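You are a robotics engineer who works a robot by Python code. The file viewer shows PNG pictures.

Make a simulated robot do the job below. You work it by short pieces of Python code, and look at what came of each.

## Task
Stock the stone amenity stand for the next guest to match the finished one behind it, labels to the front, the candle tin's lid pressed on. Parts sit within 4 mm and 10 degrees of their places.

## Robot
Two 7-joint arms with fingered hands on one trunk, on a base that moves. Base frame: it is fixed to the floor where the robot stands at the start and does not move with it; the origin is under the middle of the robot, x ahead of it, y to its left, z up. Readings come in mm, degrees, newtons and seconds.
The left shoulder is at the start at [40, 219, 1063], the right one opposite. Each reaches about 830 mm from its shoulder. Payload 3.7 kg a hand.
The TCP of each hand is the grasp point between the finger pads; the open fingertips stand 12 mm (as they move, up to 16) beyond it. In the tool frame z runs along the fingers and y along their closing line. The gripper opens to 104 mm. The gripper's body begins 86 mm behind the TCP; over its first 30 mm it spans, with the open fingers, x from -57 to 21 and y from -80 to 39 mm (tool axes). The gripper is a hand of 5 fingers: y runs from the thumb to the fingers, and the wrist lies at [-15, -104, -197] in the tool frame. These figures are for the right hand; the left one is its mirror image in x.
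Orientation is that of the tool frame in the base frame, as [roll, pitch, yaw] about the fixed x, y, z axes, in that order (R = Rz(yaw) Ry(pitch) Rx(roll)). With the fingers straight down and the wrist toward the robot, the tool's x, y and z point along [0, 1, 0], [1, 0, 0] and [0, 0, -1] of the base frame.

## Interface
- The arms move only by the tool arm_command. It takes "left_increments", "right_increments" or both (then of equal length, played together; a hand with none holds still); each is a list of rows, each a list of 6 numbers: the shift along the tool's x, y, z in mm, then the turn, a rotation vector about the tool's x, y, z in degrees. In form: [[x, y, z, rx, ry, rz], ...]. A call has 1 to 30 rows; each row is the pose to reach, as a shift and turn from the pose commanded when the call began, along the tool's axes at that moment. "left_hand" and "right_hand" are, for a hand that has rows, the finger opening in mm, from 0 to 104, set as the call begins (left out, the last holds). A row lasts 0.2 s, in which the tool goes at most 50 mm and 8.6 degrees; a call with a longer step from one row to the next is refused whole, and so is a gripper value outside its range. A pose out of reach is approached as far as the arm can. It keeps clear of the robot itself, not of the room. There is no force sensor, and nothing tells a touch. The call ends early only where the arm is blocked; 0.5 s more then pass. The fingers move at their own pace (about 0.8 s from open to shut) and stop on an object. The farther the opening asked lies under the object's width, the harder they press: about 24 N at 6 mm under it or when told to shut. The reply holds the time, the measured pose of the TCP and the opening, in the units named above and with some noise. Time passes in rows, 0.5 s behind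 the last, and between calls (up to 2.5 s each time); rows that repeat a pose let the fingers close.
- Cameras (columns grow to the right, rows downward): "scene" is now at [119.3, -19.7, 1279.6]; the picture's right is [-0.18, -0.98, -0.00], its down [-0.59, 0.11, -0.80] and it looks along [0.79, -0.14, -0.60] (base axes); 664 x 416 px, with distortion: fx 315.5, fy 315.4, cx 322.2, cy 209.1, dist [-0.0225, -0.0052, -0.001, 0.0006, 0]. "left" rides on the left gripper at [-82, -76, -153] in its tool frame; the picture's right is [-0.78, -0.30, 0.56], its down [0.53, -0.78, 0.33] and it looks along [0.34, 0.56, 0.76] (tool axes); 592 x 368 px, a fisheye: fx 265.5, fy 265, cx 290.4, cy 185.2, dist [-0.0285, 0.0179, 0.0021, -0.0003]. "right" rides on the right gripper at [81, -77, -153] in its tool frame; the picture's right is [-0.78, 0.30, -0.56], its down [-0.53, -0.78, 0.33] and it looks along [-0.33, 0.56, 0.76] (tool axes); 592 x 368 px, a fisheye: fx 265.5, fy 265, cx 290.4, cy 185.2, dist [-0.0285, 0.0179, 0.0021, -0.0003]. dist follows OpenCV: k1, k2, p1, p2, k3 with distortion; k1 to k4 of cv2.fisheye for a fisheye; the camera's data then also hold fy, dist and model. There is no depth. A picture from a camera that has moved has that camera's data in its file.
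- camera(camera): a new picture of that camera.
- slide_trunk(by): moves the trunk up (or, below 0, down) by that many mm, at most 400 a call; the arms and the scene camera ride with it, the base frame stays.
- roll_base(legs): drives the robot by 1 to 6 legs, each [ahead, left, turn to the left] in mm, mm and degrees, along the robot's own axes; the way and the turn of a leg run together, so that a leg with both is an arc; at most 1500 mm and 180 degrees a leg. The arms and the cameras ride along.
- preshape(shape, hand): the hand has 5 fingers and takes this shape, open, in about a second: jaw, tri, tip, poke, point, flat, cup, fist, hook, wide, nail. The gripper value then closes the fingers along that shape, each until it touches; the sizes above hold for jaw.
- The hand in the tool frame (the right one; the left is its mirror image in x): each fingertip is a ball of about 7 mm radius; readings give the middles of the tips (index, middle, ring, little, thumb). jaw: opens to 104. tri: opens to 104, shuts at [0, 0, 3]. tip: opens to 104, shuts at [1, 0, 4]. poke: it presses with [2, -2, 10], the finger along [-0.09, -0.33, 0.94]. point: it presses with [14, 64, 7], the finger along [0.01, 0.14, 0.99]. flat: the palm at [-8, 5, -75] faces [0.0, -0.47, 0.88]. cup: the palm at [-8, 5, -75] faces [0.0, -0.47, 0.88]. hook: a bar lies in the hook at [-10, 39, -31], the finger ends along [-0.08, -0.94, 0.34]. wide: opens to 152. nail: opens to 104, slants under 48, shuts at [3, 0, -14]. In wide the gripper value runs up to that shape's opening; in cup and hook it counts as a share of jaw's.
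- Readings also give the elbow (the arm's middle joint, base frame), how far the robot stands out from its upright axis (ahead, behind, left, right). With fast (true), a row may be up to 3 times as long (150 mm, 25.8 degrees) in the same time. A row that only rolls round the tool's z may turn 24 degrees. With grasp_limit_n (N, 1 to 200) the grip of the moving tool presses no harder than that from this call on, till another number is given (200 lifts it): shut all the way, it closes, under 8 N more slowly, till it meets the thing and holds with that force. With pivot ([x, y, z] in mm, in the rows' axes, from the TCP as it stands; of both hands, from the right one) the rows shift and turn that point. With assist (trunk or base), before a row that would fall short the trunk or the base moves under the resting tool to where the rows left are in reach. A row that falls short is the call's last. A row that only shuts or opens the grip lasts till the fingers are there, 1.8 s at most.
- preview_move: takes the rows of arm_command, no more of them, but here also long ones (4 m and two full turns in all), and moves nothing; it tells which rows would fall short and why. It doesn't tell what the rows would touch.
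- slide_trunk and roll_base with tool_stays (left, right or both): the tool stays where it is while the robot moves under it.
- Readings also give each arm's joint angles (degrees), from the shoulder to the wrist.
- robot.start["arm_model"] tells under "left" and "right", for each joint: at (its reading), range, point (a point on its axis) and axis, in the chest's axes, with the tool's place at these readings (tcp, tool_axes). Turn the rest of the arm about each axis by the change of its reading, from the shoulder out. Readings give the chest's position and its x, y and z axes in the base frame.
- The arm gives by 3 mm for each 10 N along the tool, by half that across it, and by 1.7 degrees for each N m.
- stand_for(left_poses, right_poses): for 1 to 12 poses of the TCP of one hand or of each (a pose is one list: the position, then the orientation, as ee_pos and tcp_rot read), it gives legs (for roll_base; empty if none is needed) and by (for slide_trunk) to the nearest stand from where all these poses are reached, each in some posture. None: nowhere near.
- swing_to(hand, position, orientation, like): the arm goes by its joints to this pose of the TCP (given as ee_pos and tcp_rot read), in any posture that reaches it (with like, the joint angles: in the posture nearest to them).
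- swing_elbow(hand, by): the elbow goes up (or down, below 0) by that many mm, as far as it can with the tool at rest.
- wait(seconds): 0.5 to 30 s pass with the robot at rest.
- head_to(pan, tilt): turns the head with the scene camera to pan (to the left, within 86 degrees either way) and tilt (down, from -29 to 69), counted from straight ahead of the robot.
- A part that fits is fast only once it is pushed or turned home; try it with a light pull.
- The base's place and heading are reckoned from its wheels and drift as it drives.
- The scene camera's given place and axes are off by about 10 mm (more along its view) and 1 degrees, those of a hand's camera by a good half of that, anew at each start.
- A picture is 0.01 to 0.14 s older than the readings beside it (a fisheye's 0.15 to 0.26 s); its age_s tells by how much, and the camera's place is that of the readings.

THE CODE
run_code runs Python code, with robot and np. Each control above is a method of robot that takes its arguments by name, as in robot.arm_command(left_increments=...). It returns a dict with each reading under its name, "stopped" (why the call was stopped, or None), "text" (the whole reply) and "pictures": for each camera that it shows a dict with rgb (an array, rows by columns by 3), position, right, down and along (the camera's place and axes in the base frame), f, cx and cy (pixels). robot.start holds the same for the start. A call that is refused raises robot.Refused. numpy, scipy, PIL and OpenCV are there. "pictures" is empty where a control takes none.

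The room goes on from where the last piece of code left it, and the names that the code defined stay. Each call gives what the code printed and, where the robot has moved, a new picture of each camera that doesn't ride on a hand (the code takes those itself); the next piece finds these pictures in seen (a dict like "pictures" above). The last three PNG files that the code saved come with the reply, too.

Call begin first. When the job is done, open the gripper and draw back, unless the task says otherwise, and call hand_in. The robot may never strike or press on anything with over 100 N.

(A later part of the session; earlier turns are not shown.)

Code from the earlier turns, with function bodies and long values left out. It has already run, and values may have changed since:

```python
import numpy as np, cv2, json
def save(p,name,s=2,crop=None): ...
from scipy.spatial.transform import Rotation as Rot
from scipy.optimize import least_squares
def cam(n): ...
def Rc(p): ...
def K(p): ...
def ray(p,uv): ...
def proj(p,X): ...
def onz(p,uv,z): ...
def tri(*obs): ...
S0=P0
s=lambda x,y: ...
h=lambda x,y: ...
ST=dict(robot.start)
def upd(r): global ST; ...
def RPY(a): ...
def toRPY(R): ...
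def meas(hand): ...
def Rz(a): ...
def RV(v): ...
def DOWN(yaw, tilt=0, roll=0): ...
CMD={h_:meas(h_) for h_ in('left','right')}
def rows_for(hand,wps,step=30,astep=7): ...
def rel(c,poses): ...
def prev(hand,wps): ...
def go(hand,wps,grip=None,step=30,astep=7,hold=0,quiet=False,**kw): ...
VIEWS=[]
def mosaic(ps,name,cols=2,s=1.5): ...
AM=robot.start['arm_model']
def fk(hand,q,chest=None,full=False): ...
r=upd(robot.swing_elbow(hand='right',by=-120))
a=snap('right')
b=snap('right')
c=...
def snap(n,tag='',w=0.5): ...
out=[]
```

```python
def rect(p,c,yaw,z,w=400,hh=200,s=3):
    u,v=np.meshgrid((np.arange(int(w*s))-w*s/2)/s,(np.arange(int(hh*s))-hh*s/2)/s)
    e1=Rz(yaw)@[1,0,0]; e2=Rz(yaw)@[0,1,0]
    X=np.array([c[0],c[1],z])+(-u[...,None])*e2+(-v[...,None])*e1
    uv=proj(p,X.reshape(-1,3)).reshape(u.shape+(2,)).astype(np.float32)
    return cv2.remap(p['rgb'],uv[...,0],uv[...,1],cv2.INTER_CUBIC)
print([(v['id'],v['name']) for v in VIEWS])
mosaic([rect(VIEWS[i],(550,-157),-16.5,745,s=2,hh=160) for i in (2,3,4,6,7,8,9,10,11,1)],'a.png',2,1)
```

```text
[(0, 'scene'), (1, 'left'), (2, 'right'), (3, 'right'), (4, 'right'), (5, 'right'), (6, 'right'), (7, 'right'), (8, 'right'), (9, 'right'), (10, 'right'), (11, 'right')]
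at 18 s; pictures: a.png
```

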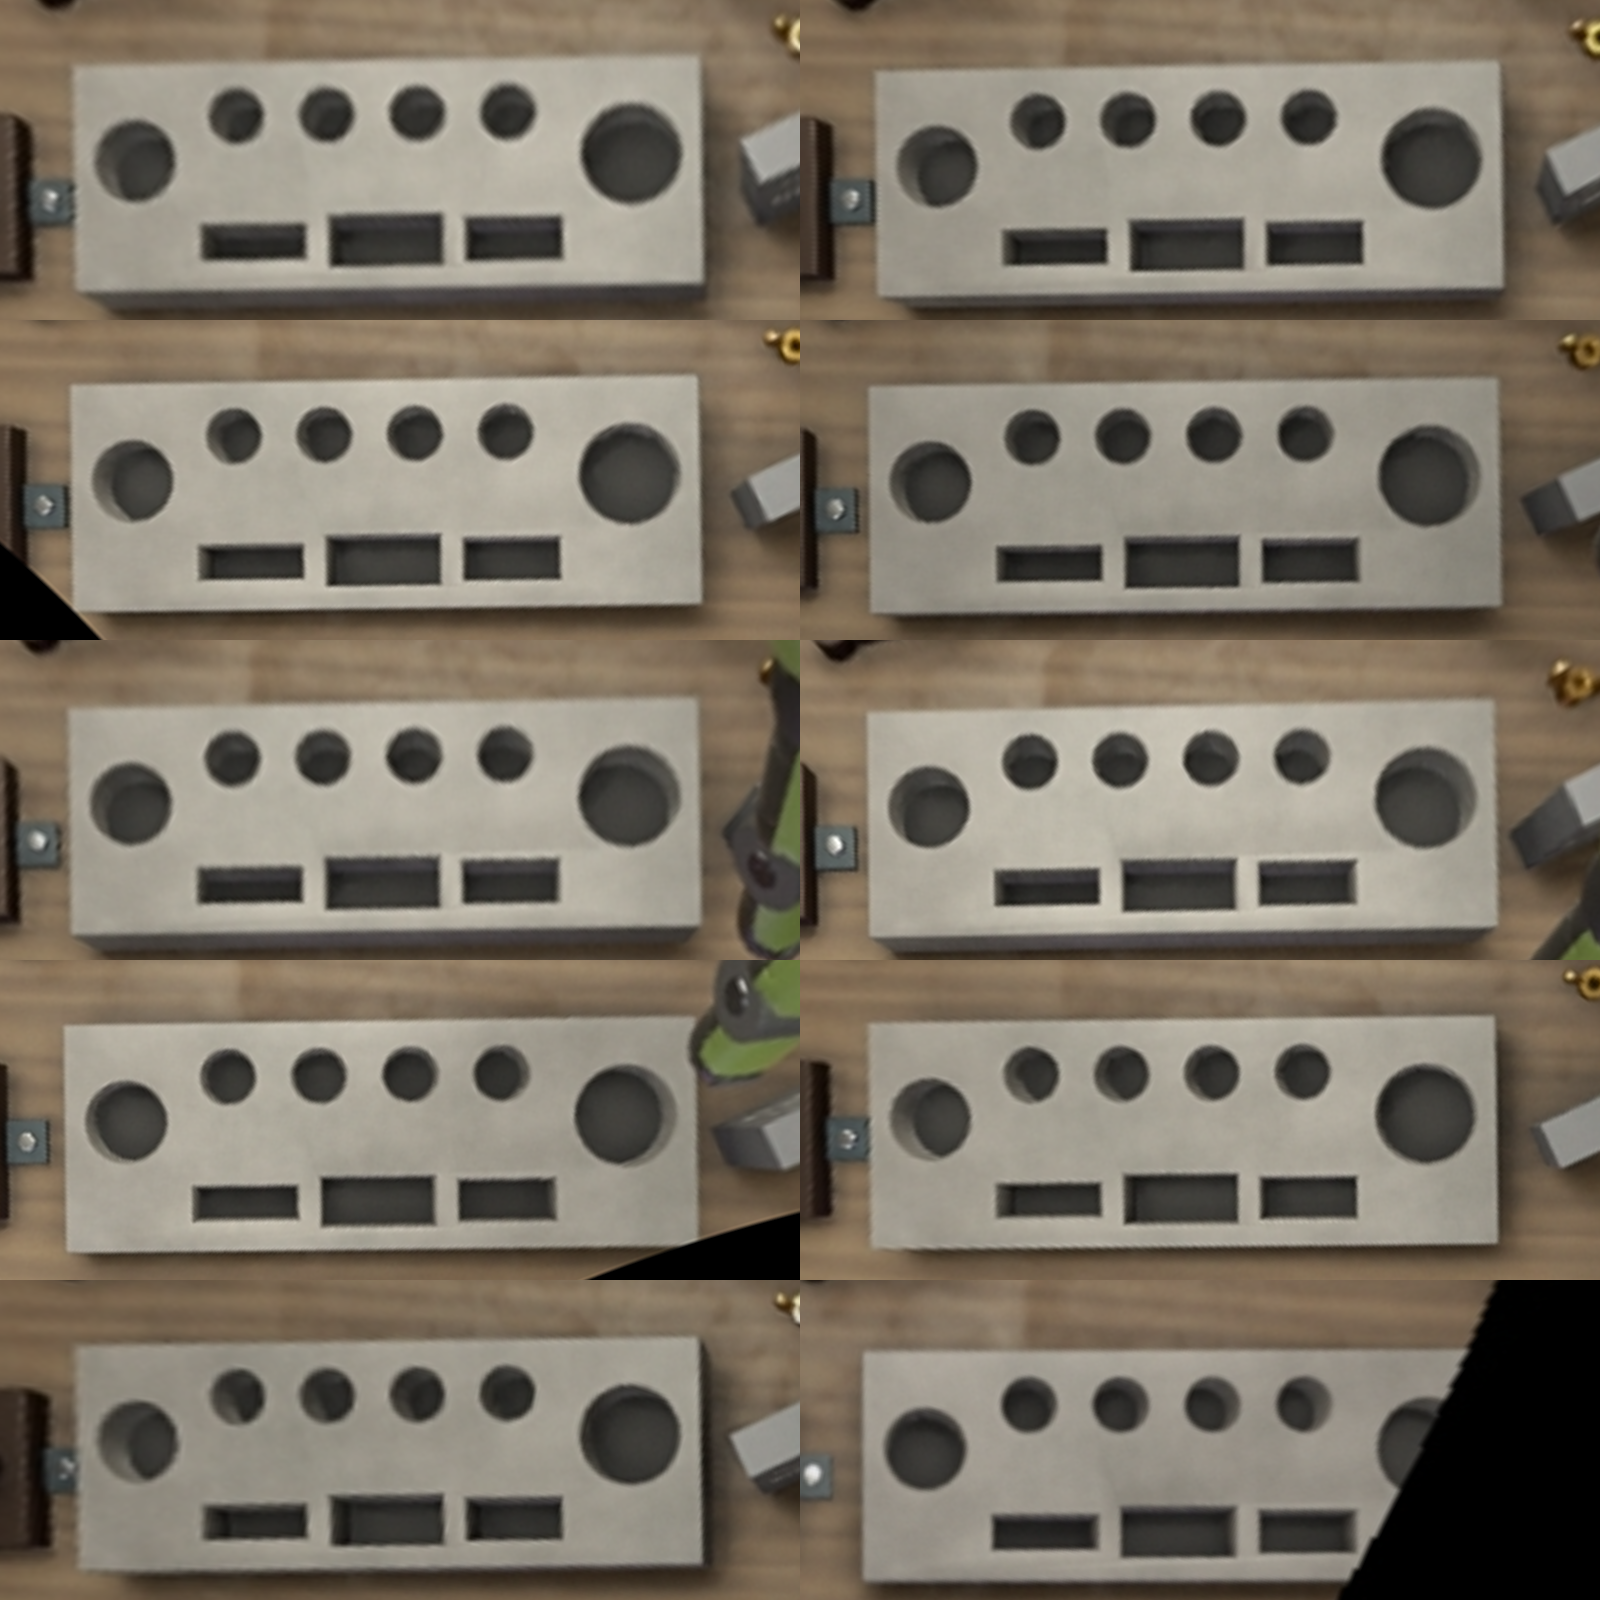

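```python
from scipy.ndimage import map_coordinates, gaussian_filter1d
# stand frame: x back, y left, z up, origin centre of top
G={'roll':[4.5,126.5,20.3],'t1':[28,75.5,13.8],'t2':[28,30.3,13.8],'t3':[28,-15,13.8],'t4':[28,-60.3,13.8],'tin':[8,-122,25],
   's1':[-35,68,8.5,26],'s2':[-35,1.5,12.5,28.5],'s3':[-35,-62,10.5,24.3],'out':[0,0,56.5,156.5]}
def samples(G,keys=None,ds=2.5):
    P=[];N=[];I=[]
    for k,g in G.items():
        if keys and k not in keys: continue
        if len(g)==3:
            n=int(2*np.pi*g[2]/ds); a=np.arange(n)*2*np.pi/n; d=np.stack([np.cos(a),np.sin(a)],1)
            P+=list(np.array(g[:2])+g[2]*d); N+=list(-d); I+=[(k,0)]*n
        else:
            sg=1 if k=='out' else -1; dd=ds*(2.5 if k=='out' else 1)
            for j,(ax,s_) in enumerate([(0,1),(0,-1),(1,1),(1,-1)]):
                L=g[3-ax]-2.5
                for t in np.linspace(-L,L,max(2,int(2*L/dd))):
                    q=np.zeros(2);q[ax]=s_*g[2+ax];q[1-ax]=t;n=np.zeros(2);n[ax]=s_*sg
                    P.append(np.array(g[:2])+q);N.append(n);I.append((k,j))
    return np.array(P),np.array(N),I
def z3(P): return np.c_[P,np.zeros(len(P))]
def mk(p,R,t):
    q=dict(p); q['position']=np.array(t); q['right'],q['down'],q['along']=R.T; return q
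def orth(R): u,_,v=np.linalg.svd(R); return u@v
def rays(p,uv):
    uv=np.array(uv,float)
    if p['model']=='fisheye':
        x=(uv[:,0]-p['cx'])/p['f']; y=(uv[:,1]-p['cy'])/p['fy']; td=np.maximum(np.hypot(x,y),1e-9); k=p['dist']; t=td
        for i in range(12): t=td/(1+k[0]*t**2+k[1]*t**4+k[2]*t**6+k[3]*t**8)
        return np.stack([x/td*np.sin(t),y/td*np.sin(t),np.cos(t)],1)
    n=cv2.undistortPoints(uv.reshape(-1,1,2),K(p),np.array(p['dist'],float))[:,0]; d=np.c_[n,np.ones(len(n))]; return d/np.linalg.norm(d,axis=1)[:,None]
def edges(q,G,rng,keys=None):
    # q: camera in stand frame
    P,N,I=samples(G,keys); im=q['rgb'].astype(float); g=im.mean(2)*0.5+im[...,2]*0.5
    uv=proj(q,z3(P)); uv2=proj(q,z3(P+N*0.5)); T=np.c_[-N[:,1],N[:,0]]; ut=proj(q,z3(P+T*0.5))-uv; ut/=np.linalg.norm(ut,axis=1)[:,None]
    n=np.c_[-ut[:,1],ut[:,0]]; n*=np.sign(((uv2-uv)*n).sum(1))[:,None]
    ts=np.arange(-rng-3,rng+3.01,0.25); S=uv[:,None]+ts[None,:,None]*n[:,None]
    val=sum(map_coordinates(g,[S[...,1]+o*ut[:,None,1],S[...,0]+o*ut[:,None,0]],order=1) for o in(-.7,0,.7))/3
    d=-gaussian_filter1d(val,2,axis=1,order=1)*4; d[:,:12]=0; d[:,-12:]=0
    j=d.argmax(1); j=np.clip(j,12,len(ts)-13); r=np.arange(len(P)); a,b,c=d[r,j-1],d[r,j],d[r,j+1]
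    t=ts[j]+0.25*np.clip((a-c)/(2*(a-2*b+c)-1e-9),-1,1); e=uv+t[:,None]*n
    o=e-2.5*n; col=np.stack([map_coordinates(im[...,k],[o[:,1],o[:,0]],order=1) for k in range(3)],1)
    H,W=g.shape
    ok=(b>6)&(j>12)&(j<len(ts)-13)&(col.mean(1)>85)&((col.max(1)-col.min(1))<0.24*col.max(1))&(e[:,0]>3)&(e[:,0]<W-4)&(e[:,1]>3)&(e[:,1]<H-4)
    if q['model']=='fisheye': ok&=np.hypot(e[:,0]-q['cx'],e[:,1]-q['cy'])<286
    return e[ok],[I[i] for i in np.where(ok)[0]]
def pack(I,G):
    ks=list(G); return np.array([ks.index(k) for k,j in I]),np.array([j for k,j in I])
def resid(R,t,d,ki,ji,G):
    D=d@R.T; lam=-t[2]/D[:,2]; X=(t+D*lam[:,None])[:,:2]
    A=np.array([list(g)+[0]*(4-len(g)) for g in G.values()])[ki]; Y=X-A[:,:2]
    circ=A[:,3]==0
    r=np.where(circ,np.hypot(*Y.T)-A[:,2],np.choose(ji,[Y[:,0]-A[:,2],-Y[:,0]-A[:,2],Y[:,1]-A[:,3],-Y[:,1]-A[:,3]]))
    return r*265/lam
def pnp(p,R,t,G,rngs=(6,4,2.5,1.5,1.5),prior=(0.02,0.1),keys=None):
    R0_,t0_=R,t
    for rng in rngs:
        e,I=edges(mk(p,R,t),G,rng,keys); d=rays(p,e); ki,ji=pack(I,G)
        f=lambda x: np.r_[resid(R0_@RV(x[3:]),t0_+x[:3],d,ki,ji,G),x[:3]*prior[0],x[3:]*prior[1]]
        s_=least_squares(f,np.r_[t-t0_,Rot.from_matrix(R0_.T@R).as_rotvec(degrees=True)],loss='soft_l1' if rng>2 else 'cauchy',f_scale=0.4)
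        R=R0_@RV(s_.x[3:]);t=t0_+s_.x[:3]
    return R,t,d,ki,ji,np.median(np.abs(s_.fun))
SO=np.array([545.,-149.,745.]); SR=Rz(-15.6)
FIT={}
for v in VIEWS[1:]:
    R=SR.T@orth(Rc(v)); t=SR.T@(v['position']-SO)
    FIT[v['id']]=pnp(v,R,t,G,rngs=(8,6,4,2.5,1.5,1.5)); print(v['id'],FIT[v['id']][1]-t,len(FIT[v['id']][2]),round(FIT[v['id']][5],2))
def joint(ids):
    global G
    ks=list(G); g0=np.concatenate([G[k] for k in ks]); n=len(g0)
    def un(x):
        o={};i=0
        for k in ks: o[k]=list(x[i:i+len(G[k])]); i+=len(G[k])
        return o
    def f(x):
        g=un(x); r=[(np.array(g['out'])[[0,1,3]]-np.array(G['out'])[[0,1,3]])*100]
        for j,i in enumerate(ids):
            y=x[n+6*j:n+6*j+6]; R,t,d,ki,ji,_=FIT[i]; r.append(resid(R@RV(y[3:]),t+y[:3],d,ki,ji,g))
        return np.concatenate(r)
    s_=least_squares(f,np.r_[g0,np.zeros(6*len(ids))],loss='soft_l1',f_scale=0.3,max_nfev=30)
    G=un(s_.x)
    for j,i in enumerate(ids):
        y=s_.x[n+6*j:n+6*j+6]; R,t=FIT[i][:2]; FIT[i]=pnp(VIEWS[i],R@RV(y[3:]),t+y[:3],G,rngs=(2,1.5),prior=(0.002,0.01))
for it in range(2): joint(list(FIT))
for k in G: print(k,np.round(G[k],2).tolist())
print([(i,len(FIT[i][2]),round(FIT[i][5],2)) for i in FIT])
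```

```text
1 [-12.1  -3.  -10.8] 381 0.25
2 [0.4 1.2 2.7] 522 0.23
3 [0.  1.2 1.9] 500 0.24
4 [-1.8  0.4  0.1] 481 0.23
5 [-1.1  0.3  0.1] 483 0.24
6 [-9.6 -2.  -4.1] 478 0.24
7 [-1.1 -1.1 -2.3] 507 0.25
8 [-2.9 -5.  -2.4] 485 0.26
9 [-9.9 -4.  -2.7] 474 0.29
10 [7.7 0.2 3.9] 471 0.23
11 [ 5.2 -0.5  6.7] 495 0.24
roll [8.29, 125.91, 20.23]
t1 [29.94, 74.89, 13.67]
t2 [29.95, 29.75, 13.63]
t3 [30.0, -15.42, 13.62]
t4 [29.97, -60.62, 13.63]
tin [8.41, -121.6, 24.9]
s1 [-32.74, 67.12, 8.71, 26.23]
s2 [-32.77, 1.12, 12.62, 28.39]
s3 [-32.74, -62.65, 10.68, 24.08]
out [-0.0, -0.0, 56.63, 156.5]
[(1, 423, np.float64(0.09)), (2, 526, np.float64(0.07)), (3, 526, np.float64(0.06)), (4, 522, np.float64(0.06)), (5, 522, np.float64(0.06)), (6, 525, np.float64(0.07)), (7, 526, np.float64(0.1)), (8, 526, np.float64(0.11)), (9, 515, np.float64(0.11)), (10, 525, np.float64(0.12)), (11, 526, np.float64(0.09))]
at 18 s; pictures: none, as the robot has not moved
```

```python
def toolpose(v,mode):
    if mode=='cmd': return v['cmd']
    n=v['name']; return np.array(v['st'][n+'_ee_pos'],float),RPY(v['st'][n+'_tcp_rot'])
HE0={}
for n in('left','right'):
    L=[]
    for v in VIEWS:
        if v['name']==n:
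            p,R=toolpose(v,'m'); L.append((R.T@(v['position']-p),R.T@orth(Rc(v))))
    HE0[n]=(np.mean([l[0] for l in L],0),orth(np.mean([l[1] for l in L],0))); print(HE0[n][0],np.std([l[0] for l in L],0))
def he_fit(ids,mode,show=True):
    def f(x,raw=False):
        Rs=SR@RV(x[3:6]); so=SO+x[:3]; sc=1+x[6]/100; r=[]
        for i in ids:
            v=VIEWS[i]; n=v['name']; y=x[7:13] if n=='right' else x[13:19]
            p,R=toolpose(v,mode); Rh=HE0[n][1]@RV(y[3:]); th=HE0[n][0]+y[:3]
            Rv=Rs@FIT[i][0]; tv=so+Rs@FIT[i][1]*sc
            Rt=Rv@Rh.T; pt=tv-Rt@th
            r.append(np.r_[pt-p,Rot.from_matrix(Rt@R.T).as_rotvec(degrees=True)*5])
        if raw: return np.array(r)
        return np.r_[np.concatenate(r),x[7:10]/4,x[10:13]/.6,x[13:16]/4,x[16:19]/.6,x[3:5]/.3]
    s_=least_squares(f,np.zeros(19)); 
    if show:
        print(mode,'cost',round(s_.cost,1),'stand',SO+s_.x[:3],np.round(s_.x[3:6],2).tolist(),'scale%',round(s_.x[6],2),'HE r',np.round(s_.x[7:13],2).tolist(),'l',np.round(s_.x[13:],2).tolist())
        print(np.c_[ids,f(s_.x,True)])
    return s_.x
for m in('m','cmd'): he_fit(list(range(2,12)),m)
```

```text
[ -80.7  -77.5 -152.7] [0. 0. 0.]
[  81.5  -76.8 -153.6] [0.7 0.6 0.8]
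m cost 26.8 stand [ 544.9 -144.6  746.4] [0.23, -0.23, 0.29] scale% 0.62 HE r [-3.27, -0.41, -0.5, 0.53, -0.65, 0.03] l [0.0, 0.0, 0.0, 0.0, 0.0, 0.0]
[[ 2.   0.2  1.5  0.9 -0.1 -1.3 -0.5]
 [ 3.   0.3  1.  -0.2 -0.3 -0.8 -0.4]
 [ 4.  -0.1  0.2  0.1  0.5  0.5 -0. ]
 [ 5.   0.   0.1  0.1 -0.5  0.6  0.4]
 [ 6.  -0.8 -1.   0.  -0.4  0.   0.6]
 [ 7.  -1.2 -0.9 -0.6 -1.1 -2.8 -0.2]
 [ 8.  -0.4 -0.1 -0.1  0.5 -1.6 -0. ]
 [ 9.   0.6 -0.9 -0.8  1.6  3.2  0.2]
 [10.   1.2  0.3 -0.7  0.6  2.4  0.2]
 [11.   0.1 -0.2  1.3  0.3 -0.3  0.1]]
cmd cost 45.9 stand [ 545.3 -150.   744.3] [0.09, -0.07, -0.03] scale% 0.58 HE r [-5.14, 0.79, -1.0, 0.32, -0.57, 0.28] l [0.0, 0.0, 0.0, 0.0, 0.0, 0.0]
[[ 2.  -0.  -0.1 -0.9 -0.6 -0.6 -0.4]
 [ 3.  -1.4  0.8 -2.2 -0.9 -0.6 -0.3]
 [ 4.  -0.1  1.8  1.5 -0.1  0.7 -0. ]
 [ 5.  -0.   1.6  1.4 -0.1  1.  -0. ]
 [ 6.  -0.5 -2.1  1.3 -0.1  0.   0.1]
 [ 7.  -0.8 -1.4 -0.8 -1.  -2.5  0.9]
 [ 8.  -1.8 -0.9  0.3  0.1 -2.   0. ]
 [ 9.   3.6 -0.6 -1.5  1.3  2.9  0.2]
 [10.   1.1 -1.  -0.7  1.8  0.9  0.7]
 [11.  -0.   1.8  1.5  0.9  0.8 -0.9]]
at 18 s; pictures: none, as the robot has not moved
```

```python
for v in VIEWS[2:]:
    p,R=toolpose(v,'m'); pc,Rcm=toolpose(v,'cmd'); print(v['id'],R.T@(v['position']-p),Rot.from_matrix(HE0['right'][1].T@R.T@orth(Rc(v))).as_rotvec(degrees=True).round(2).tolist(), Rcm.T@(v['position']-pc))
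EDG={}
for i in FIT:
    e,I=edges(mk(VIEWS[i],*FIT[i][:2]),G,1.5); EDG[i]=(e,)+pack(I,G)
def basecam(v,mode):
    if mode=='cam': return orth(Rc(v)),np.array(v['position'])
    p,R=toolpose(v,mode); n=v['name']; return R@HE0[n][1],p+R@HE0[n][0]
def pixfit(ids,mode,intr=False):
    def f(x,raw=False):
        Rs=SR@RV(x[3:6]); so=SO+x[:3]; sc=1+x[6]/100; r=[]
        for i in ids:
            v=dict(VIEWS[i]); R,t=basecam(v,mode); t=t+R@x[7:10]; R=R@RV(x[10:13])
            if intr: v['f']+=x[13]; v['fy']+=x[13]; v['cx']+=x[14]; v['cy']+=x[15]; v['dist']=v['dist']+np.array([x[16]/100,0,0,0])
            e,ki,ji=EDG[i]; r.append(resid(Rs.T@R,Rs.T@(t-so)/sc,rays(v,e),ki,ji,G))
        if raw: return r
        return np.r_[np.concatenate(r)/4,x[7:10]/4,x[10:13]/.6,x[3:5]/.3,x[13:]/2]
    s_=least_squares(f,np.zeros(17)); print(mode,intr,round(s_.cost,1),np.round(s_.x,2).tolist()); print([round(float(np.sqrt(np.mean(r**2))),2) for r in f(s_.x,True)])
for m in('m','cmd','cam'):
    for it in(False,True): pixfit(list(range(2,12)),m,it)
```

```text
2 [  82.   -75.4 -154.9] [0.02, -0.05, 0.18] [  82.   -75.4 -154.9]
3 [  81.1  -76.4 -152.8] [-0.07, -0.08, 0.02] [  82.2  -79.  -152.6]
4 [  81.1  -76.7 -154.5] [0.04, -0.0, -0.04] [  85.   -78.3 -158.1]
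5 [  81.5  -77.1 -154.2] [0.11, 0.17, -0.19] [  84.9  -78.3 -158.1]
6 [  80.4  -76.4 -154.2] [-0.11, 0.03, -0.12] [  81.3  -77.2 -158. ]
7 [  80.7  -77.1 -152.7] [0.03, 0.11, 0.01] [  82.   -76.8 -154.7]
8 [  82.9  -76.5 -152.7] [-0.03, -0.02, -0.02] [  83.5  -79.6 -155.2]
9 [  81.6  -77.4 -153.8] [0.06, -0.07, 0.01] [  85.3  -76.7 -155.7]
10 [  82.   -76.7 -152.7] [-0.05, -0.04, 0.1] [  83.   -76.8 -154.8]
11 [  81.   -77.8 -153.5] [0.01, -0.05, 0.05] [  84.6  -74.  -156.2]
m False 22.9 [-0.43, 5.02, -2.88, -0.04, -0.17, 0.18, 1.92, 0.33, 4.77, -2.56, 0.74, -0.24, 0.11, 0.0, 0.0, 0.0, 0.0]
[0.42, 0.23, 0.18, 0.42, 0.54, 0.27, 0.47, 0.35, 0.28, 0.23]
m True 22.2 [-0.45, 5.02, -1.59, -0.03, -0.15, 0.2, 1.97, -0.05, 4.33, -2.61, 0.48, -0.28, 0.01, -0.67, -0.87, 1.23, -0.09]
[0.42, 0.23, 0.16, 0.43, 0.52, 0.25, 0.45, 0.37, 0.28, 0.24]
cmd False 93.2 [1.65, -2.3, -3.98, -0.03, 0.1, 0.0, 0.95, 5.03, 1.04, 3.37, 0.2, -0.52, 0.15, 0.0, 0.0, 0.0, 0.0]
[0.45, 0.77, 0.76, 0.71, 0.83, 0.76, 0.43, 1.21, 0.31, 0.84]
cmd True 83.6 [1.85, -2.57, 0.02, 0.11, 0.21, 0.26, 1.02, 4.57, 0.55, 3.24, -0.04, 0.31, 0.03, -0.91, 1.95, 1.79, -0.84]
[0.4, 0.77, 0.71, 0.66, 0.78, 0.7, 0.37, 1.06, 0.4, 0.87]
cam False 22.7 [-0.32, 4.33, -3.82, 0.08, 0.11, 0.15, 1.81, 3.39, 2.42, 0.81, 0.3, -0.76, 0.07, 0.0, 0.0, 0.0, 0.0]
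[0.5, 0.57, 0.23, 0.26, 0.3, 0.33, 0.26, 0.29, 0.33, 0.36]
cam True 21.7 [-0.4, 4.37, -4.76, 0.02, 0.07, 0.06, 1.78, 3.98, 2.58, 1.1, 0.39, -0.74, 0.12, -0.19, 0.72, -0.62, 0.35]
[0.47, 0.56, 0.23, 0.26, 0.29, 0.31, 0.23, 0.29, 0.34, 0.35]
at 18 s; pictures: none, as the robot has not moved
```

```python
C0=np.array([2.,-1.2,1062.3])
def fk2(hand,q):
    m=AM[hand]; R=np.eye(3); t=np.zeros(3); pts=[]; ax=[]
    for i in range(7):
        a=AX[hand][i]; p=PT[hand][i]; pts.append(R@p+t); ax.append(R@a)
        th=np.radians(q[i]-m['at'][i]); Kx=KX[hand][i]; Ri=np.eye(3)+np.sin(th)*Kx+(1-np.cos(th))*Kx@Kx; t=R@(p-Ri@p)+t; R=R@Ri
    return R@np.array(m['tcp'])+t,R@TA[hand],np.array(pts),np.array(ax)
AX={h_:[np.array(a)/np.linalg.norm(a) for a in AM[h_]['axis']] for h_ in AM}; PT={h_:np.array(AM[h_]['point']) for h_ in AM}
KX={h_:[np.array([[0,-a[2],a[1]],[a[2],0,-a[0]],[-a[1],a[0],0]]) for a in AX[h_]] for h_ in AM}; TA={h_:orth(np.array(AM[h_]['tool_axes']).T) for h_ in AM}
LIM=np.array(AM['left']['range'])
def ik(hand,p,R,q0,chest,byaw=0,it=80):
    B=Rz(byaw); p=B.T@(np.array(p)-chest); R=B.T@R; q=np.array(q0,float); mid=LIM.mean(1); half=(LIM[:,1]-LIM[:,0])/2
    for k in range(it):
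        pp,RR,pts,ax=fk2(hand,q); e=np.r_[p-pp,200*Rot.from_matrix(R@RR.T).as_rotvec()]
        J=np.vstack([np.cross(ax,pp-pts).T,200*ax.T]); Ji=J.T@np.linalg.inv(J@J.T+100*np.eye(6))
        g=-((q-mid)/half)**5*0.3*(k<it-12); dq=Ji@e+(np.eye(7)-Ji@J)@g; dq*=min(1,0.25/max(1e-9,np.abs(dq).max())); q=np.clip(q+np.degrees(dq),LIM[:,0],LIM[:,1])
    return q,np.linalg.norm(e),(half-np.abs(q-mid)).min(),pts@B.T+chest
seeds=[[69,11,-38,88,29,-107,39],[20,50,0,90,60,-80,60],[-40,120,50,100,80,-60,60],[40,40,-20,80,0,-60,100],[50,20,-20,70,-40,-70,130]]
def best(hand,p,R,chest,byaw=0):
    o=[ik(hand,p,R,s_,chest,byaw) for s_ in seeds]; o=[x for x in o if x[1]<2]
    return max(o,key=lambda x:x[2]) if o else None
for dz in(0,160):
  for n,p in[('blue',[470,-470,815]),('green',[600,-340,815]),('stand',[560,-180,825]),('pink',[750,-85,815])]:
    for hand in('right','left'):
      s_=''
      for yaw in(-105,-85,-60,-40,-16,30,70):
        b=best(hand,p,DOWN(yaw),C0+[0,0,dz]); s_+=f' {yaw}:'+('  -' if b is None else f'{b[2]:3.0f}(el{b[3][3][2]:.0f})')
      print(dz,n,hand,s_)
```

```text
0 blue right  -105: 11(el889) -85: 15(el1046) -60: 26(el1019) -40: 37(el1003) -16: 39(el1002) 30: 55(el1007) 70: 35(el1033)
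0 blue left  -105:  - -85:  - -60:  - -40:  - -16:  - 30:  - 70:  -
0 green right  -105: 12(el948) -85: 16(el1052) -60: 23(el1029) -40: 31(el1003) -16: 43(el982) 30: 54(el983) 70: 39(el1032)
0 green left  -105:  - -85:  - -60:  - -40:  - -16:  - 30:  - 70:  -
0 stand right  -105:  9(el1095) -85: 13(el1099) -60: 18(el1085) -40: 23(el1059) -16: 32(el1018) 30: 48(el965) 70: 43(el978)
0 stand left  -105:  - -85:  5(el1021) -60: 15(el1007) -40: 15(el1008) -16: 10(el1017) 30:  - 70:  -
0 pink right  -105:  - -85:  - -60:  - -40:  - -16:  - 30:  - 70:  -
0 pink left  -105:  - -85:  - -60:  - -40:  - -16:  - 30:  - 70:  -
160 blue right  -105: 20(el972) -85: 23(el942) -60: 36(el1058) -40: 50(el1062) -16: 52(el1056) 30: 67(el1086) 70: 42(el1128)
160 blue left  -105:  - -85:  - -60:  - -40:  - -16:  - 30:  - 70:  -
160 green right  -105: 13(el1098) -85: 25(el1019) -60: 31(el1027) -40: 43(el1036) -16: 58(el1049) 30: 56(el1081) 70:  -
160 green left  -105:  - -85:  - -60:  - -40:  - -16:  - 30:  - 70:  -
160 stand right  -105:  8(el1038) -85: 11(el997) -60: 17(el967) -40: 24(el1010) -16: 40(el1026) 30: 60(el1057) 70: 54(el1063)
160 stand left  -105:  - -85:  - -60:  6(el1094) -40:  9(el1082) -16:  4(el1082) 30:  - 70:  -
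160 pink right  -105:  - -85:  - -60:  - -40:  - -16:  - 30:  - 70:  -
160 pink left  -105:  - -85:  - -60:  - -40:  - -16:  - 30:  - 70:  -
at 18 s; pictures: none, as the robot has not moved
```

```python
upd(robot.head_to(pan=-16,tilt=69)); a=snap('scene'); save(a,'a.png',2)
print(a['position'])
for uv in[(380,388),(355,375),(410,372)]: print('bucket floor',onz(S0,uv,0), SR.T@onz(S0,uv,0))
```

```text
[  81.2  -19.1 1232.3]
bucket floor [ 628.7 -338.3   -0. ] [ 696.5 -156.7   -0. ]
bucket floor [ 695.1 -256.    -0. ] [738.3 -59.6  -0. ]
bucket floor [ 665.8 -477.1   -0. ] [ 769.6 -280.4   -0. ]
at 20 s; pictures: scene, a.png
```

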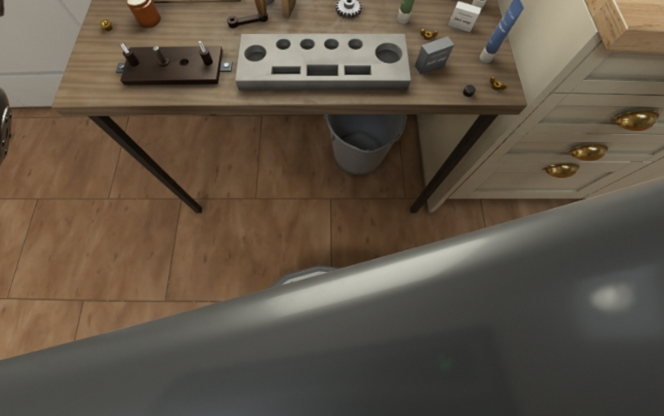

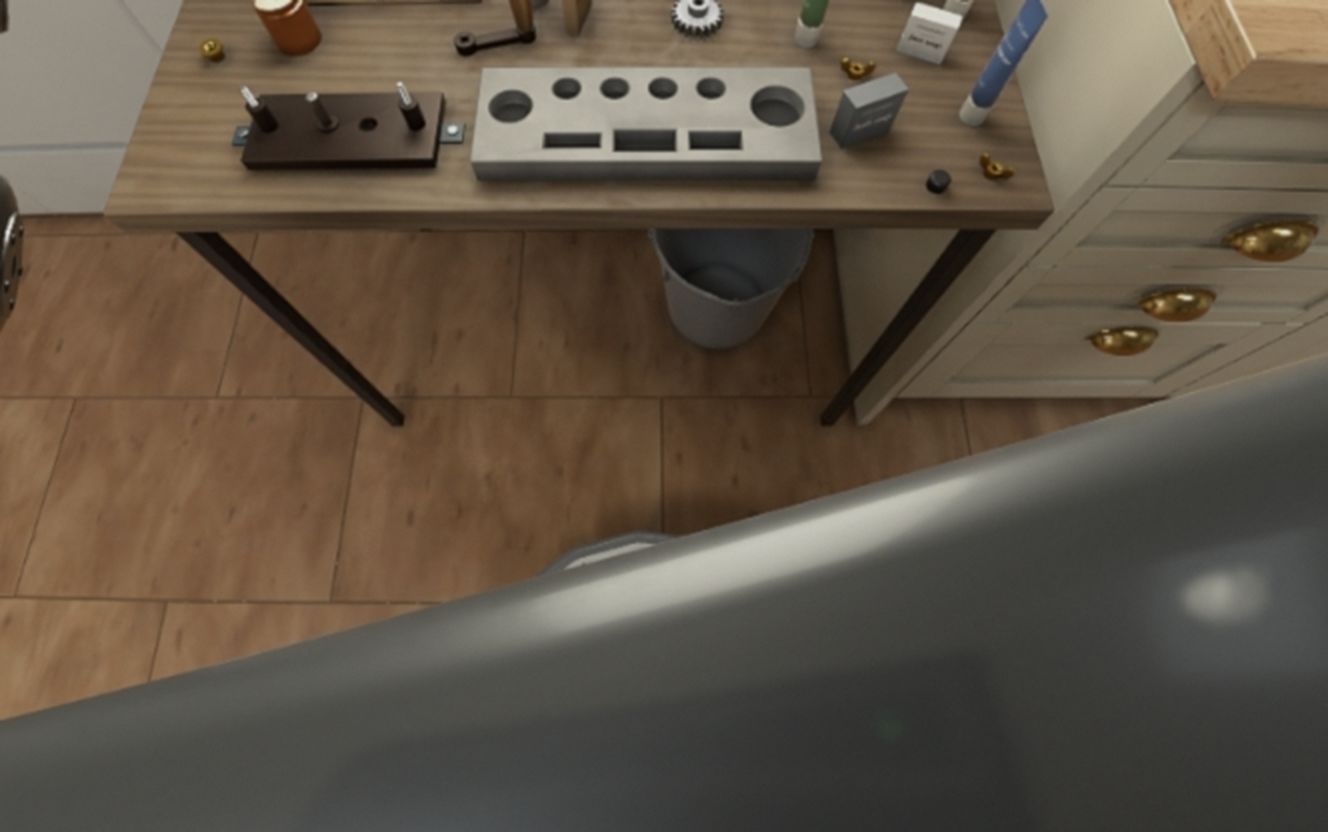

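```python
upd(robot.head_to(pan=-10,tilt=40))
def zoom(p,X,size=140,px=350,up=(0,0,1)):
    o=np.array(p['position'],float); a=np.array(X,float)-o; D=np.linalg.norm(a); a/=D
    r=np.cross(a,up); r/=np.linalg.norm(r); d=np.cross(a,r); f=px*D/size
    q=dict(position=o,right=r,down=d,along=a,f=f,fy=f,cx=px/2,cy=px/2,dist=np.zeros(5),model='radial')
    u,v=np.meshgrid(np.arange(px),np.arange(px)); W=o+(a+((u-px/2)/f)[...,None]*r+((v-px/2)/f)[...,None]*d)*100
    uv=proj(p,W.reshape(-1,3)).reshape(px,px,2).astype(np.float32)
    q['rgb']=cv2.remap(p['rgb'],uv[...,0],uv[...,1],cv2.INTER_CUBIC); return q
SC=1.012
CAM={i:mk(VIEWS[i],FIT[i][0],FIT[i][1]*SC) for i in FIT}
ZT=-26
rough={'orange':onz(CAM[4],h(560,410),ZT+5),'green':onz(CAM[4],h(432,418),ZT+5),'blue':onz(CAM[3],h(540,492),ZT+5),'yellow':onz(CAM[4],h(594,463),ZT+5),
'pink':onz(CAM[1],h(829,252),ZT+5),'tan':onz(CAM[4],h(234,238),ZT+5),'grey':onz(CAM[4],h(415,566),ZT+15),'white':onz(CAM[4],h(548,490),ZT+20),'roll':onz(CAM[4],h(340,220),ZT+5),'lid':onz(CAM[4],h(468,319),ZT+8),'tinc':onz(CAM[1],h(588,392),ZT+5)}
for k in rough: print(k,rough[k])
def sheet(names,ids,fn,px=290,size=130,dz=45):
    mosaic([zoom(CAM[i],np.r_[rough[k][:2],ZT+dz],size,px) for k in names for i in ids],fn,len(ids),1)
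sheet(['orange','green','blue','pink'],[3,4,6,9,10,11],'a.png')
sheet(['tan','grey','white','roll'],[1,3,4,9,10,11],'b.png',size=100,dz=30)
```

```text
orange [ 195.7 -273.6  -21. ]
green [ 120.6 -166.8  -21. ]
blue [  21.4 -320.6  -21. ]
yellow [ 165.1 -327.2  -21. ]
pink [179.1 120.1 -21. ]
tan [158.5  71.1 -21. ]
grey [   0.  -203.5  -11. ]
white [ 110.6 -284.    -6. ]
roll [237.2   3.4 -21. ]
lid [ 223.  -152.7  -18. ]
tinc [126.9 367.4 -21. ]
at 22 s; pictures: scene, a.png, b.png
```

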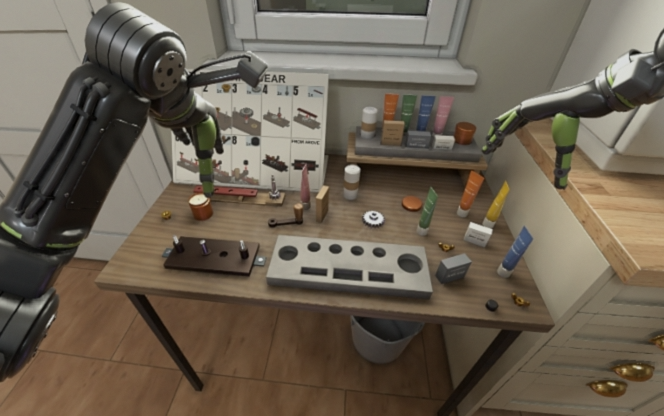

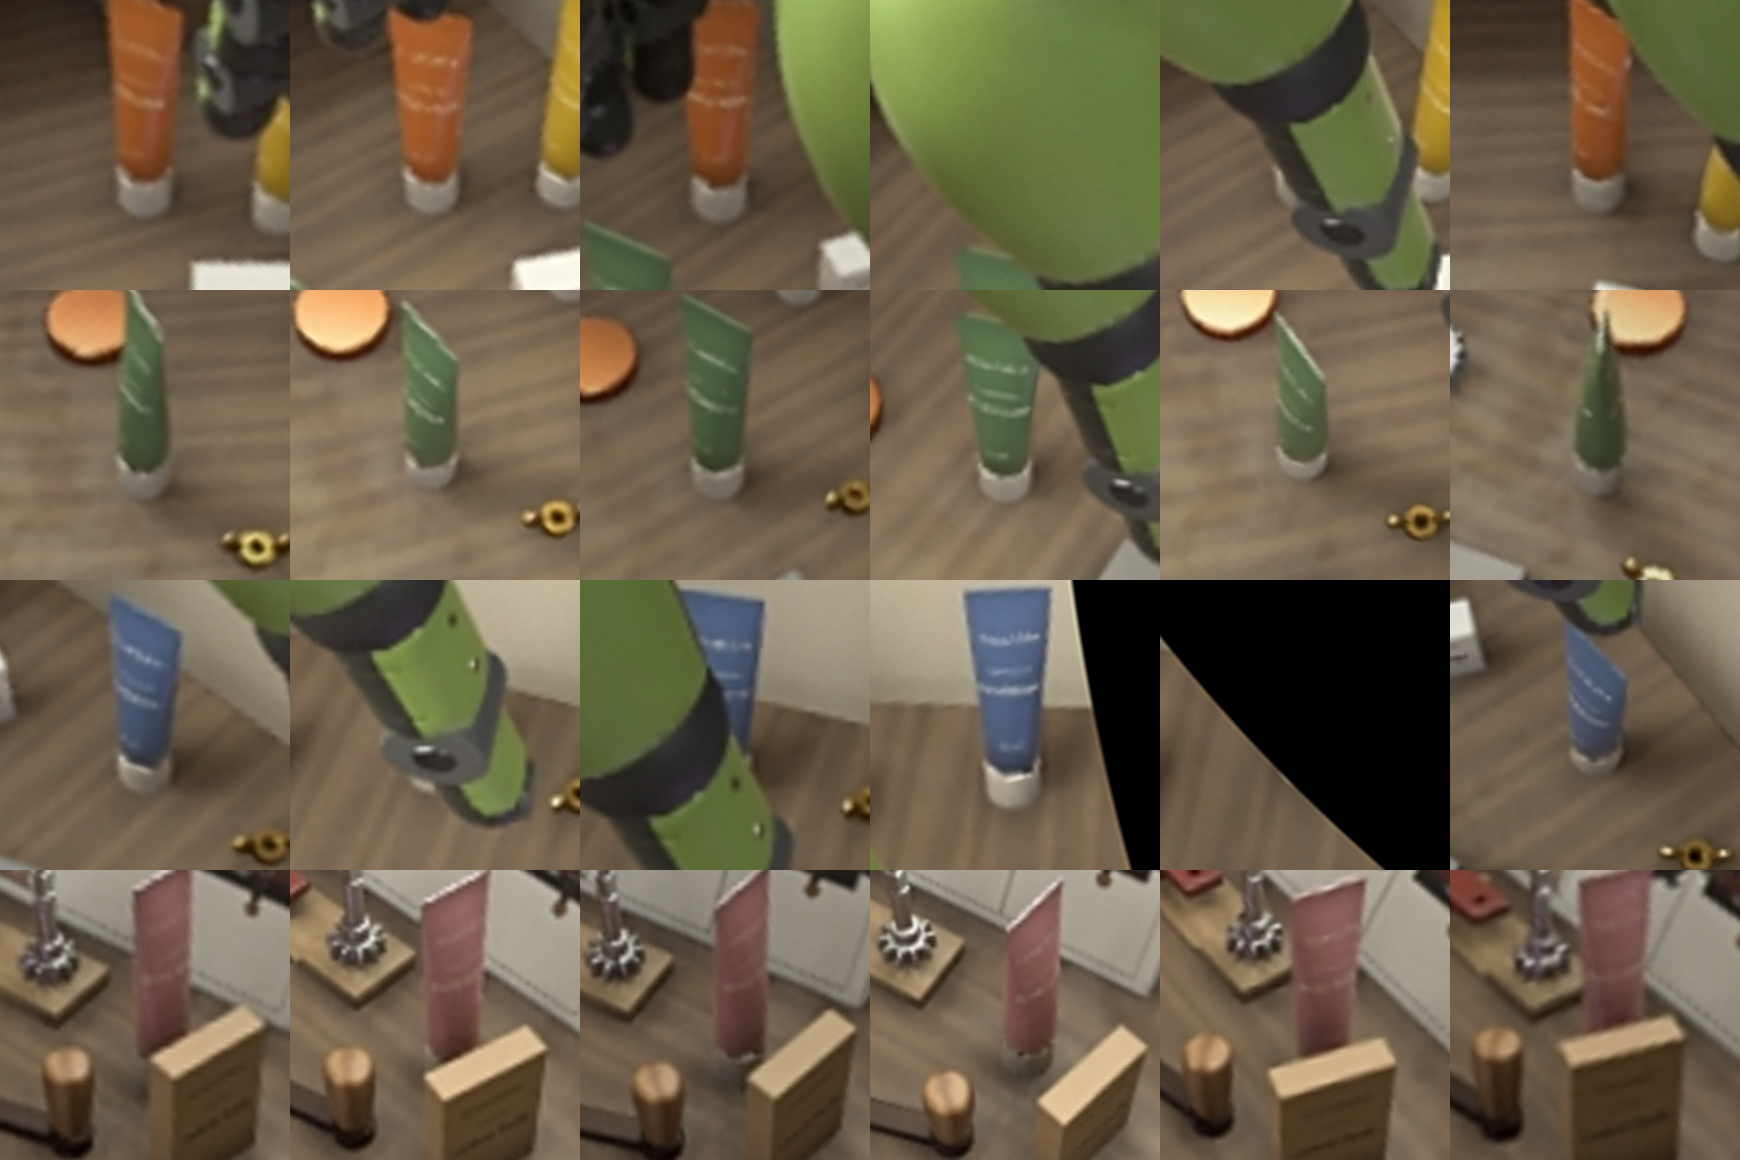

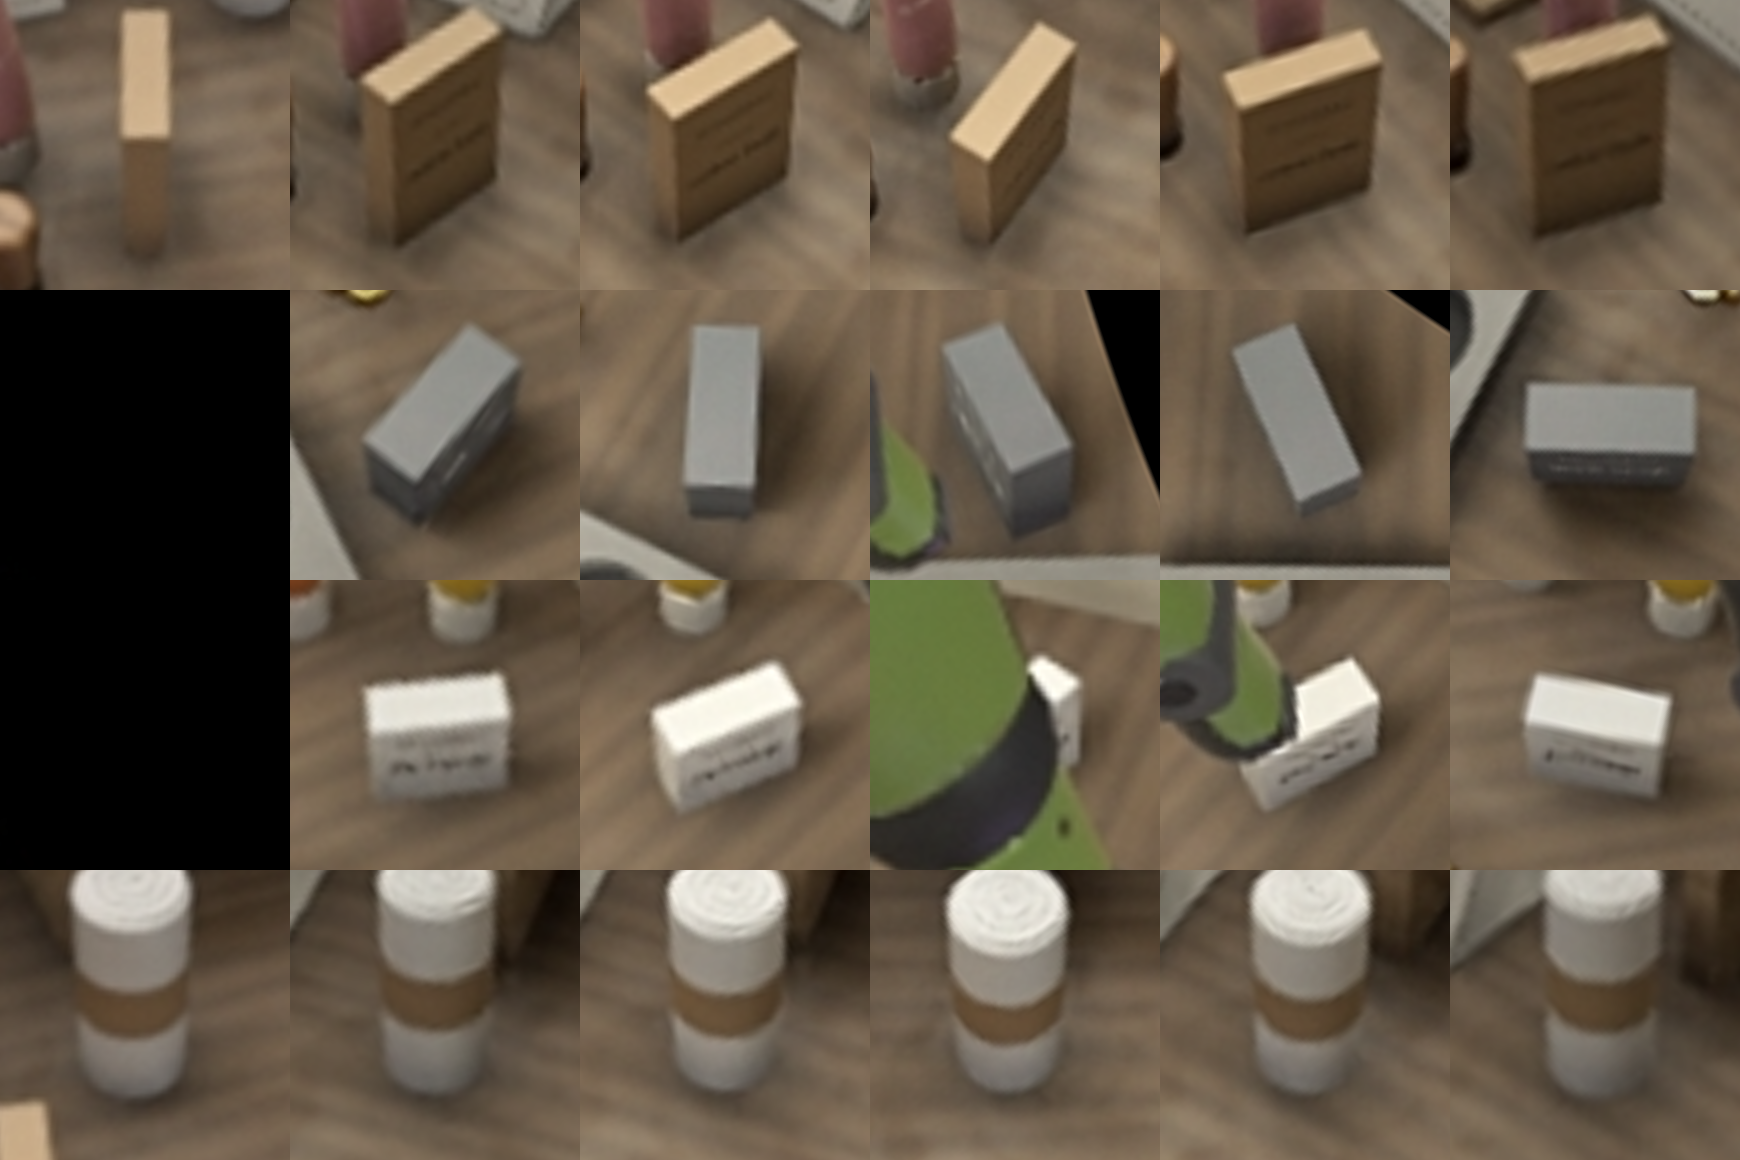

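```python
def ZS(names,ids,px,size,dz):
    return lambda x,y:(zoom(CAM[ids[int(x//px)]],np.r_[rough[names[int(y//px)]][:2],ZT+dz],size,px),(x%px,y%px))
A=ZS(['orange','green','blue','pink'],[3,4,6,9,10,11],290,130,45); B=ZS(['tan','grey','white','roll'],[1,3,4,9,10,11],290,100,30)
def T_(Z,*pts): 
    X,e=tri(*[Z(*p) for p in pts]); print('   ',X,e); return X
def edge(n,a,b):
    d=b-a; print(n,'mid',(a+b)/2,'len',round(np.linalg.norm(d),1),'back yaw',round(np.degrees(np.arctan2(d[1],d[0]))+90,1))
edge('green',T_(A,(404,301),(683,293),(957,314),(1276,315),(1605,309)),T_(A,(458,357),(752,331),(1327,381),(1602,352),(164,338)))
edge('blue',T_(A,(110,594),(964,592)),T_(A,(182,632),(764,601),(1051,588),(1627,680)))
edge('pink',T_(A,(133,893),(421,908),(714,909),(1004,932),(1292,896),(1579,881)),T_(A,(489,870),(1063,880),(1366,878)))
a=T_(B,(168,136),(388,104),(668,120),(986,161),(1242,109),(1530,80));b=T_(B,(169,10),(502,30),(799,45),(1077,44),(1382,60),(1671,40));c=T_(B,(121,135),(362,78),(648,92),(950,136),(1223,76),(1513,55));edge('tan',a,b);print(np.linalg.norm(a-c))
print('bottom');T_(B,(397,244),(679,240),(990,243),(1248,234),(1535,237))
a=T_(B,(414,480),(755,486),(1072,444),(1361,476),(1525,451));b=T_(B,(521,363),(760,327),(1001,323),(1295,324),(1696,452));c=T_(B,(363,439),(685,485),(1013,474),(1299,503),(1526,384));edge('grey',a,b);print(np.linalg.norm(a-c))
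print('bottom');T_(B,(418,524),(751,517),(1069,514),(1542,487))
a=T_(B,(369,729),(671,753),(1525,721));b=T_(B,(512,716),(802,703),(1380,700),(1667,741));c=T_(B,(365,689),(652,713),(1534,676));edge('white',a,b);print(np.linalg.norm(a-c))
print('bottom');T_(B,(376,800),(680,811),(1265,809),(1532,778))
print('roll');T_(B,(131,893),(437,888),(727,900),(1007,911),(1310,904),(1603,885))
```

```text
[ 144.8 -163.7   89.1] [2.2 2.5 0.9 1.7 6.4]
    [ 112.  -172.8   95.8] [0.5 0.6 0.2 0.4 0.3]
green mid [ 128.4 -168.3   92.4] len 34.7 back yaw -74.6
    [  41.7 -322.4   92. ] [0.4 0.4]
    [   6.8 -324.9   93.9] [0.5 0.2 0.3 0.5]
blue mid [  24.3 -323.7   92.9] len 35.0 back yaw -85.8
    [170.9 119.7  93.2] [0.2 1.3 0.6 0.8 2.  0.6]
    [203.5 112.9  93.2] [0.9 0.6 0.5]
pink mid [187.2 116.3  93.2] len 33.3 back yaw 78.3
    [131.9  70.7  48. ] [0.3 0.6 1.1 0.2 1.4 0.5]
    [179.1  57.8  49. ] [0.2 0.5 0.5 0.4 0.6 0.6]
    [135.6  84.   48.1] [0.5 0.8 0.7 0.2 0.4 0.6]
tan mid [155.5  64.2  48.5] len 49.0 back yaw 74.7
13.754850949901543
bottom
    [131.5  69.8 -23.5] [1.4 0.  0.9 1.4 0.3]
    [ -18.6 -187.    23.9] [0.3 0.5 0.6 0.7 0.5]
    [   4.2 -237.6   22.9] [0.4 0.1 0.1 0.5 0.8]
    [   1.6 -177.5   23.4] [0.7 0.1 0.6 0.2 0.1]
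grey mid [  -7.2 -212.3   23.4] len 55.5 back yaw 24.2
22.279047448502272
bottom
    [ -18.3 -189.2  -28.5] [1.9 0.9 0.9 1.9]
    [ 112.9 -259.9   13.9] [1.1 0.6 0.9]
    [  94.  -304.4   13. ] [0.8 0.9 1.4 1.4]
    [ 127.3 -266.1   16.4] [0.7 0.6 0.3]
white mid [ 103.5 -282.2   13.4] len 48.3 back yaw -23.0
15.867309325751155
bottom
    [ 110.7 -260.2  -25.7] [0.9 0.2 0.3 1.4]
roll
    [243.5   5.2  55.4] [0.7 0.4 0.3 0.9 0.7 0.7]
at 22 s; pictures: none, as the robot has not moved
```

```python
picks={'green':(128,-168,75,-75),'blue':(24,-324,75,-86),'orange':(200,-278,75,-55),'pink':(187,116,75,78),'tan':(162,71,38,75),'grey':(3,-208,12,24),'white':(111,-285,4,-23),'roll':(243,5,42,0),'lid':(226,-155,-19,0),'tin':(128,372,5,0),'Pt1':(30,76,80,0),'Pt4':(30,-61,80,0),'Ps3':(-33,-63,12,0),'Ptin':(8,-123,12,0),'Proll':(8,127,50,0)}
for d,dz in[(150,0),(150,80),(190,40)]:
    ch=np.array([d-565,0,1062-745+dz]); print('--',d,dz)
    for k,(x,y,z,yaw) in picks.items():
        s_=k
        for hand in('right','left'):
            b=best(hand,[x,y,z],DOWN(yaw),ch); s_+=f'  {hand}:'+('  -' if b is None else f'{b[2]:3.0f}(el {b[3][3].round(0)})')
        print(s_)
```

```text
-- 150 0
green  right: 15(el [ -73. -304.  354.])  left: 16(el [-70. 164. 255.])
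blue  right:  9(el [-163. -452.  347.])  left:  -
orange  right: 24(el [-104. -380.  289.])  left:  -
pink  right: 12(el [ -72. -141.  271.])  left: 13(el [-58. 218. 318.])
tan  right: 28(el [ -72. -226.  226.])  left: 13(el [-60. 198. 294.])
grey  right: 18(el [-276. -486.  181.])  left:  -
white  right: 36(el [-205. -459.  202.])  left:  -
roll  right: 26(el [ -70. -217.  234.])  left: 27(el [-70. 226. 232.])
lid  right: 48(el [-120. -337.  174.])  left:  -
tin  right:  -  left: 51(el [-251.  491.  206.])
Pt1  right: 28(el [ -59. -228.  323.])  left: 22(el [-103.  382.  297.])
Pt4  right: 23(el [ -97. -368.  299.])  left: 28(el [-59. 244. 323.])
Ps3  right: 15(el [-123. -371.  202.])  left: 20(el [-66. 234. 251.])
Ptin  right: 17(el [-167. -423.  195.])  left: 20(el [-76. 185. 220.])
Proll  right: 19(el [ -63. -177.  285.])  left: 15(el [-148.  431.  249.])
-- 150 80
green  right: 14(el [ -74. -304.  351.])  left: 14(el [-84. 151. 294.])
blue  right: 10(el [-163. -449.  355.])  left:  -
orange  right: 24(el [-119. -360.  279.])  left:  -
pink  right:  -  left: 12(el [-71. 206. 310.])
tan  right: 26(el [ -71. -213.  311.])  left: 11(el [-85. 180. 278.])
grey  right: 26(el [-306. -459.  204.])  left:  -
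white  right: 42(el [-227. -432.  217.])  left:  -
roll  right: 23(el [ -85. -197.  272.])  left: 24(el [-85. 207. 270.])
lid  right: 43(el [-132. -312.  218.])  left:  -
tin  right:  -  left: 58(el [-251.  476.  256.])
Pt1  right: 24(el [ -77. -232.  291.])  left: 26(el [-132.  379.  270.])
Pt4  right: 27(el [-125. -365.  271.])  left: 24(el [-78. 247. 290.])
Ps3  right: 22(el [-272. -322.  117.])  left: 19(el [-256.  199.  104.])
Ptin  right: 25(el [-242. -389.  167.])  left: 20(el [-139.  182.  190.])
Proll  right: 20(el [-100. -181.  246.])  left: 21(el [-195.  418.  226.])
-- 190 40
green  right: 14(el [ -36. -320.  369.])  left: 21(el [-35. 189. 262.])
blue  right:  8(el [-139. -466.  351.])  left:  -
orange  right: 22(el [ -83. -402.  305.])  left:  -
pink  right: 22(el [ -32. -192.  269.])  left: 14(el [-19. 244. 348.])
tan  right: 33(el [ -47. -252.  231.])  left: 12(el [-21. 218. 315.])
grey  right: 14(el [-279. -485.  197.])  left:  -
white  right: 34(el [-204. -460.  200.])  left:  -
roll  right: 31(el [ -43. -241.  239.])  left: 32(el [-44. 250. 237.])
lid  right: 51(el [-108. -353.  184.])  left:  -
tin  right:  -  left: 45(el [-244.  501.  239.])
Pt1  right: 24(el [ -20. -223.  328.])  left: 16(el [-71. 384. 295.])
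Pt4  right: 17(el [ -64. -369.  295.])  left: 24(el [-20. 238. 327.])
Ps3  right: 12(el [-280. -280.   52.])  left: 14(el [-280.  154.   52.])
Ptin  right: 14(el [-181. -415.  163.])  left: 16(el [-62. 183. 200.])
Proll  right: 18(el [ -32. -173.  277.])  left: 10(el [-134.  433.  234.])
at 22 s; pictures: none, as the robot has not moved
```

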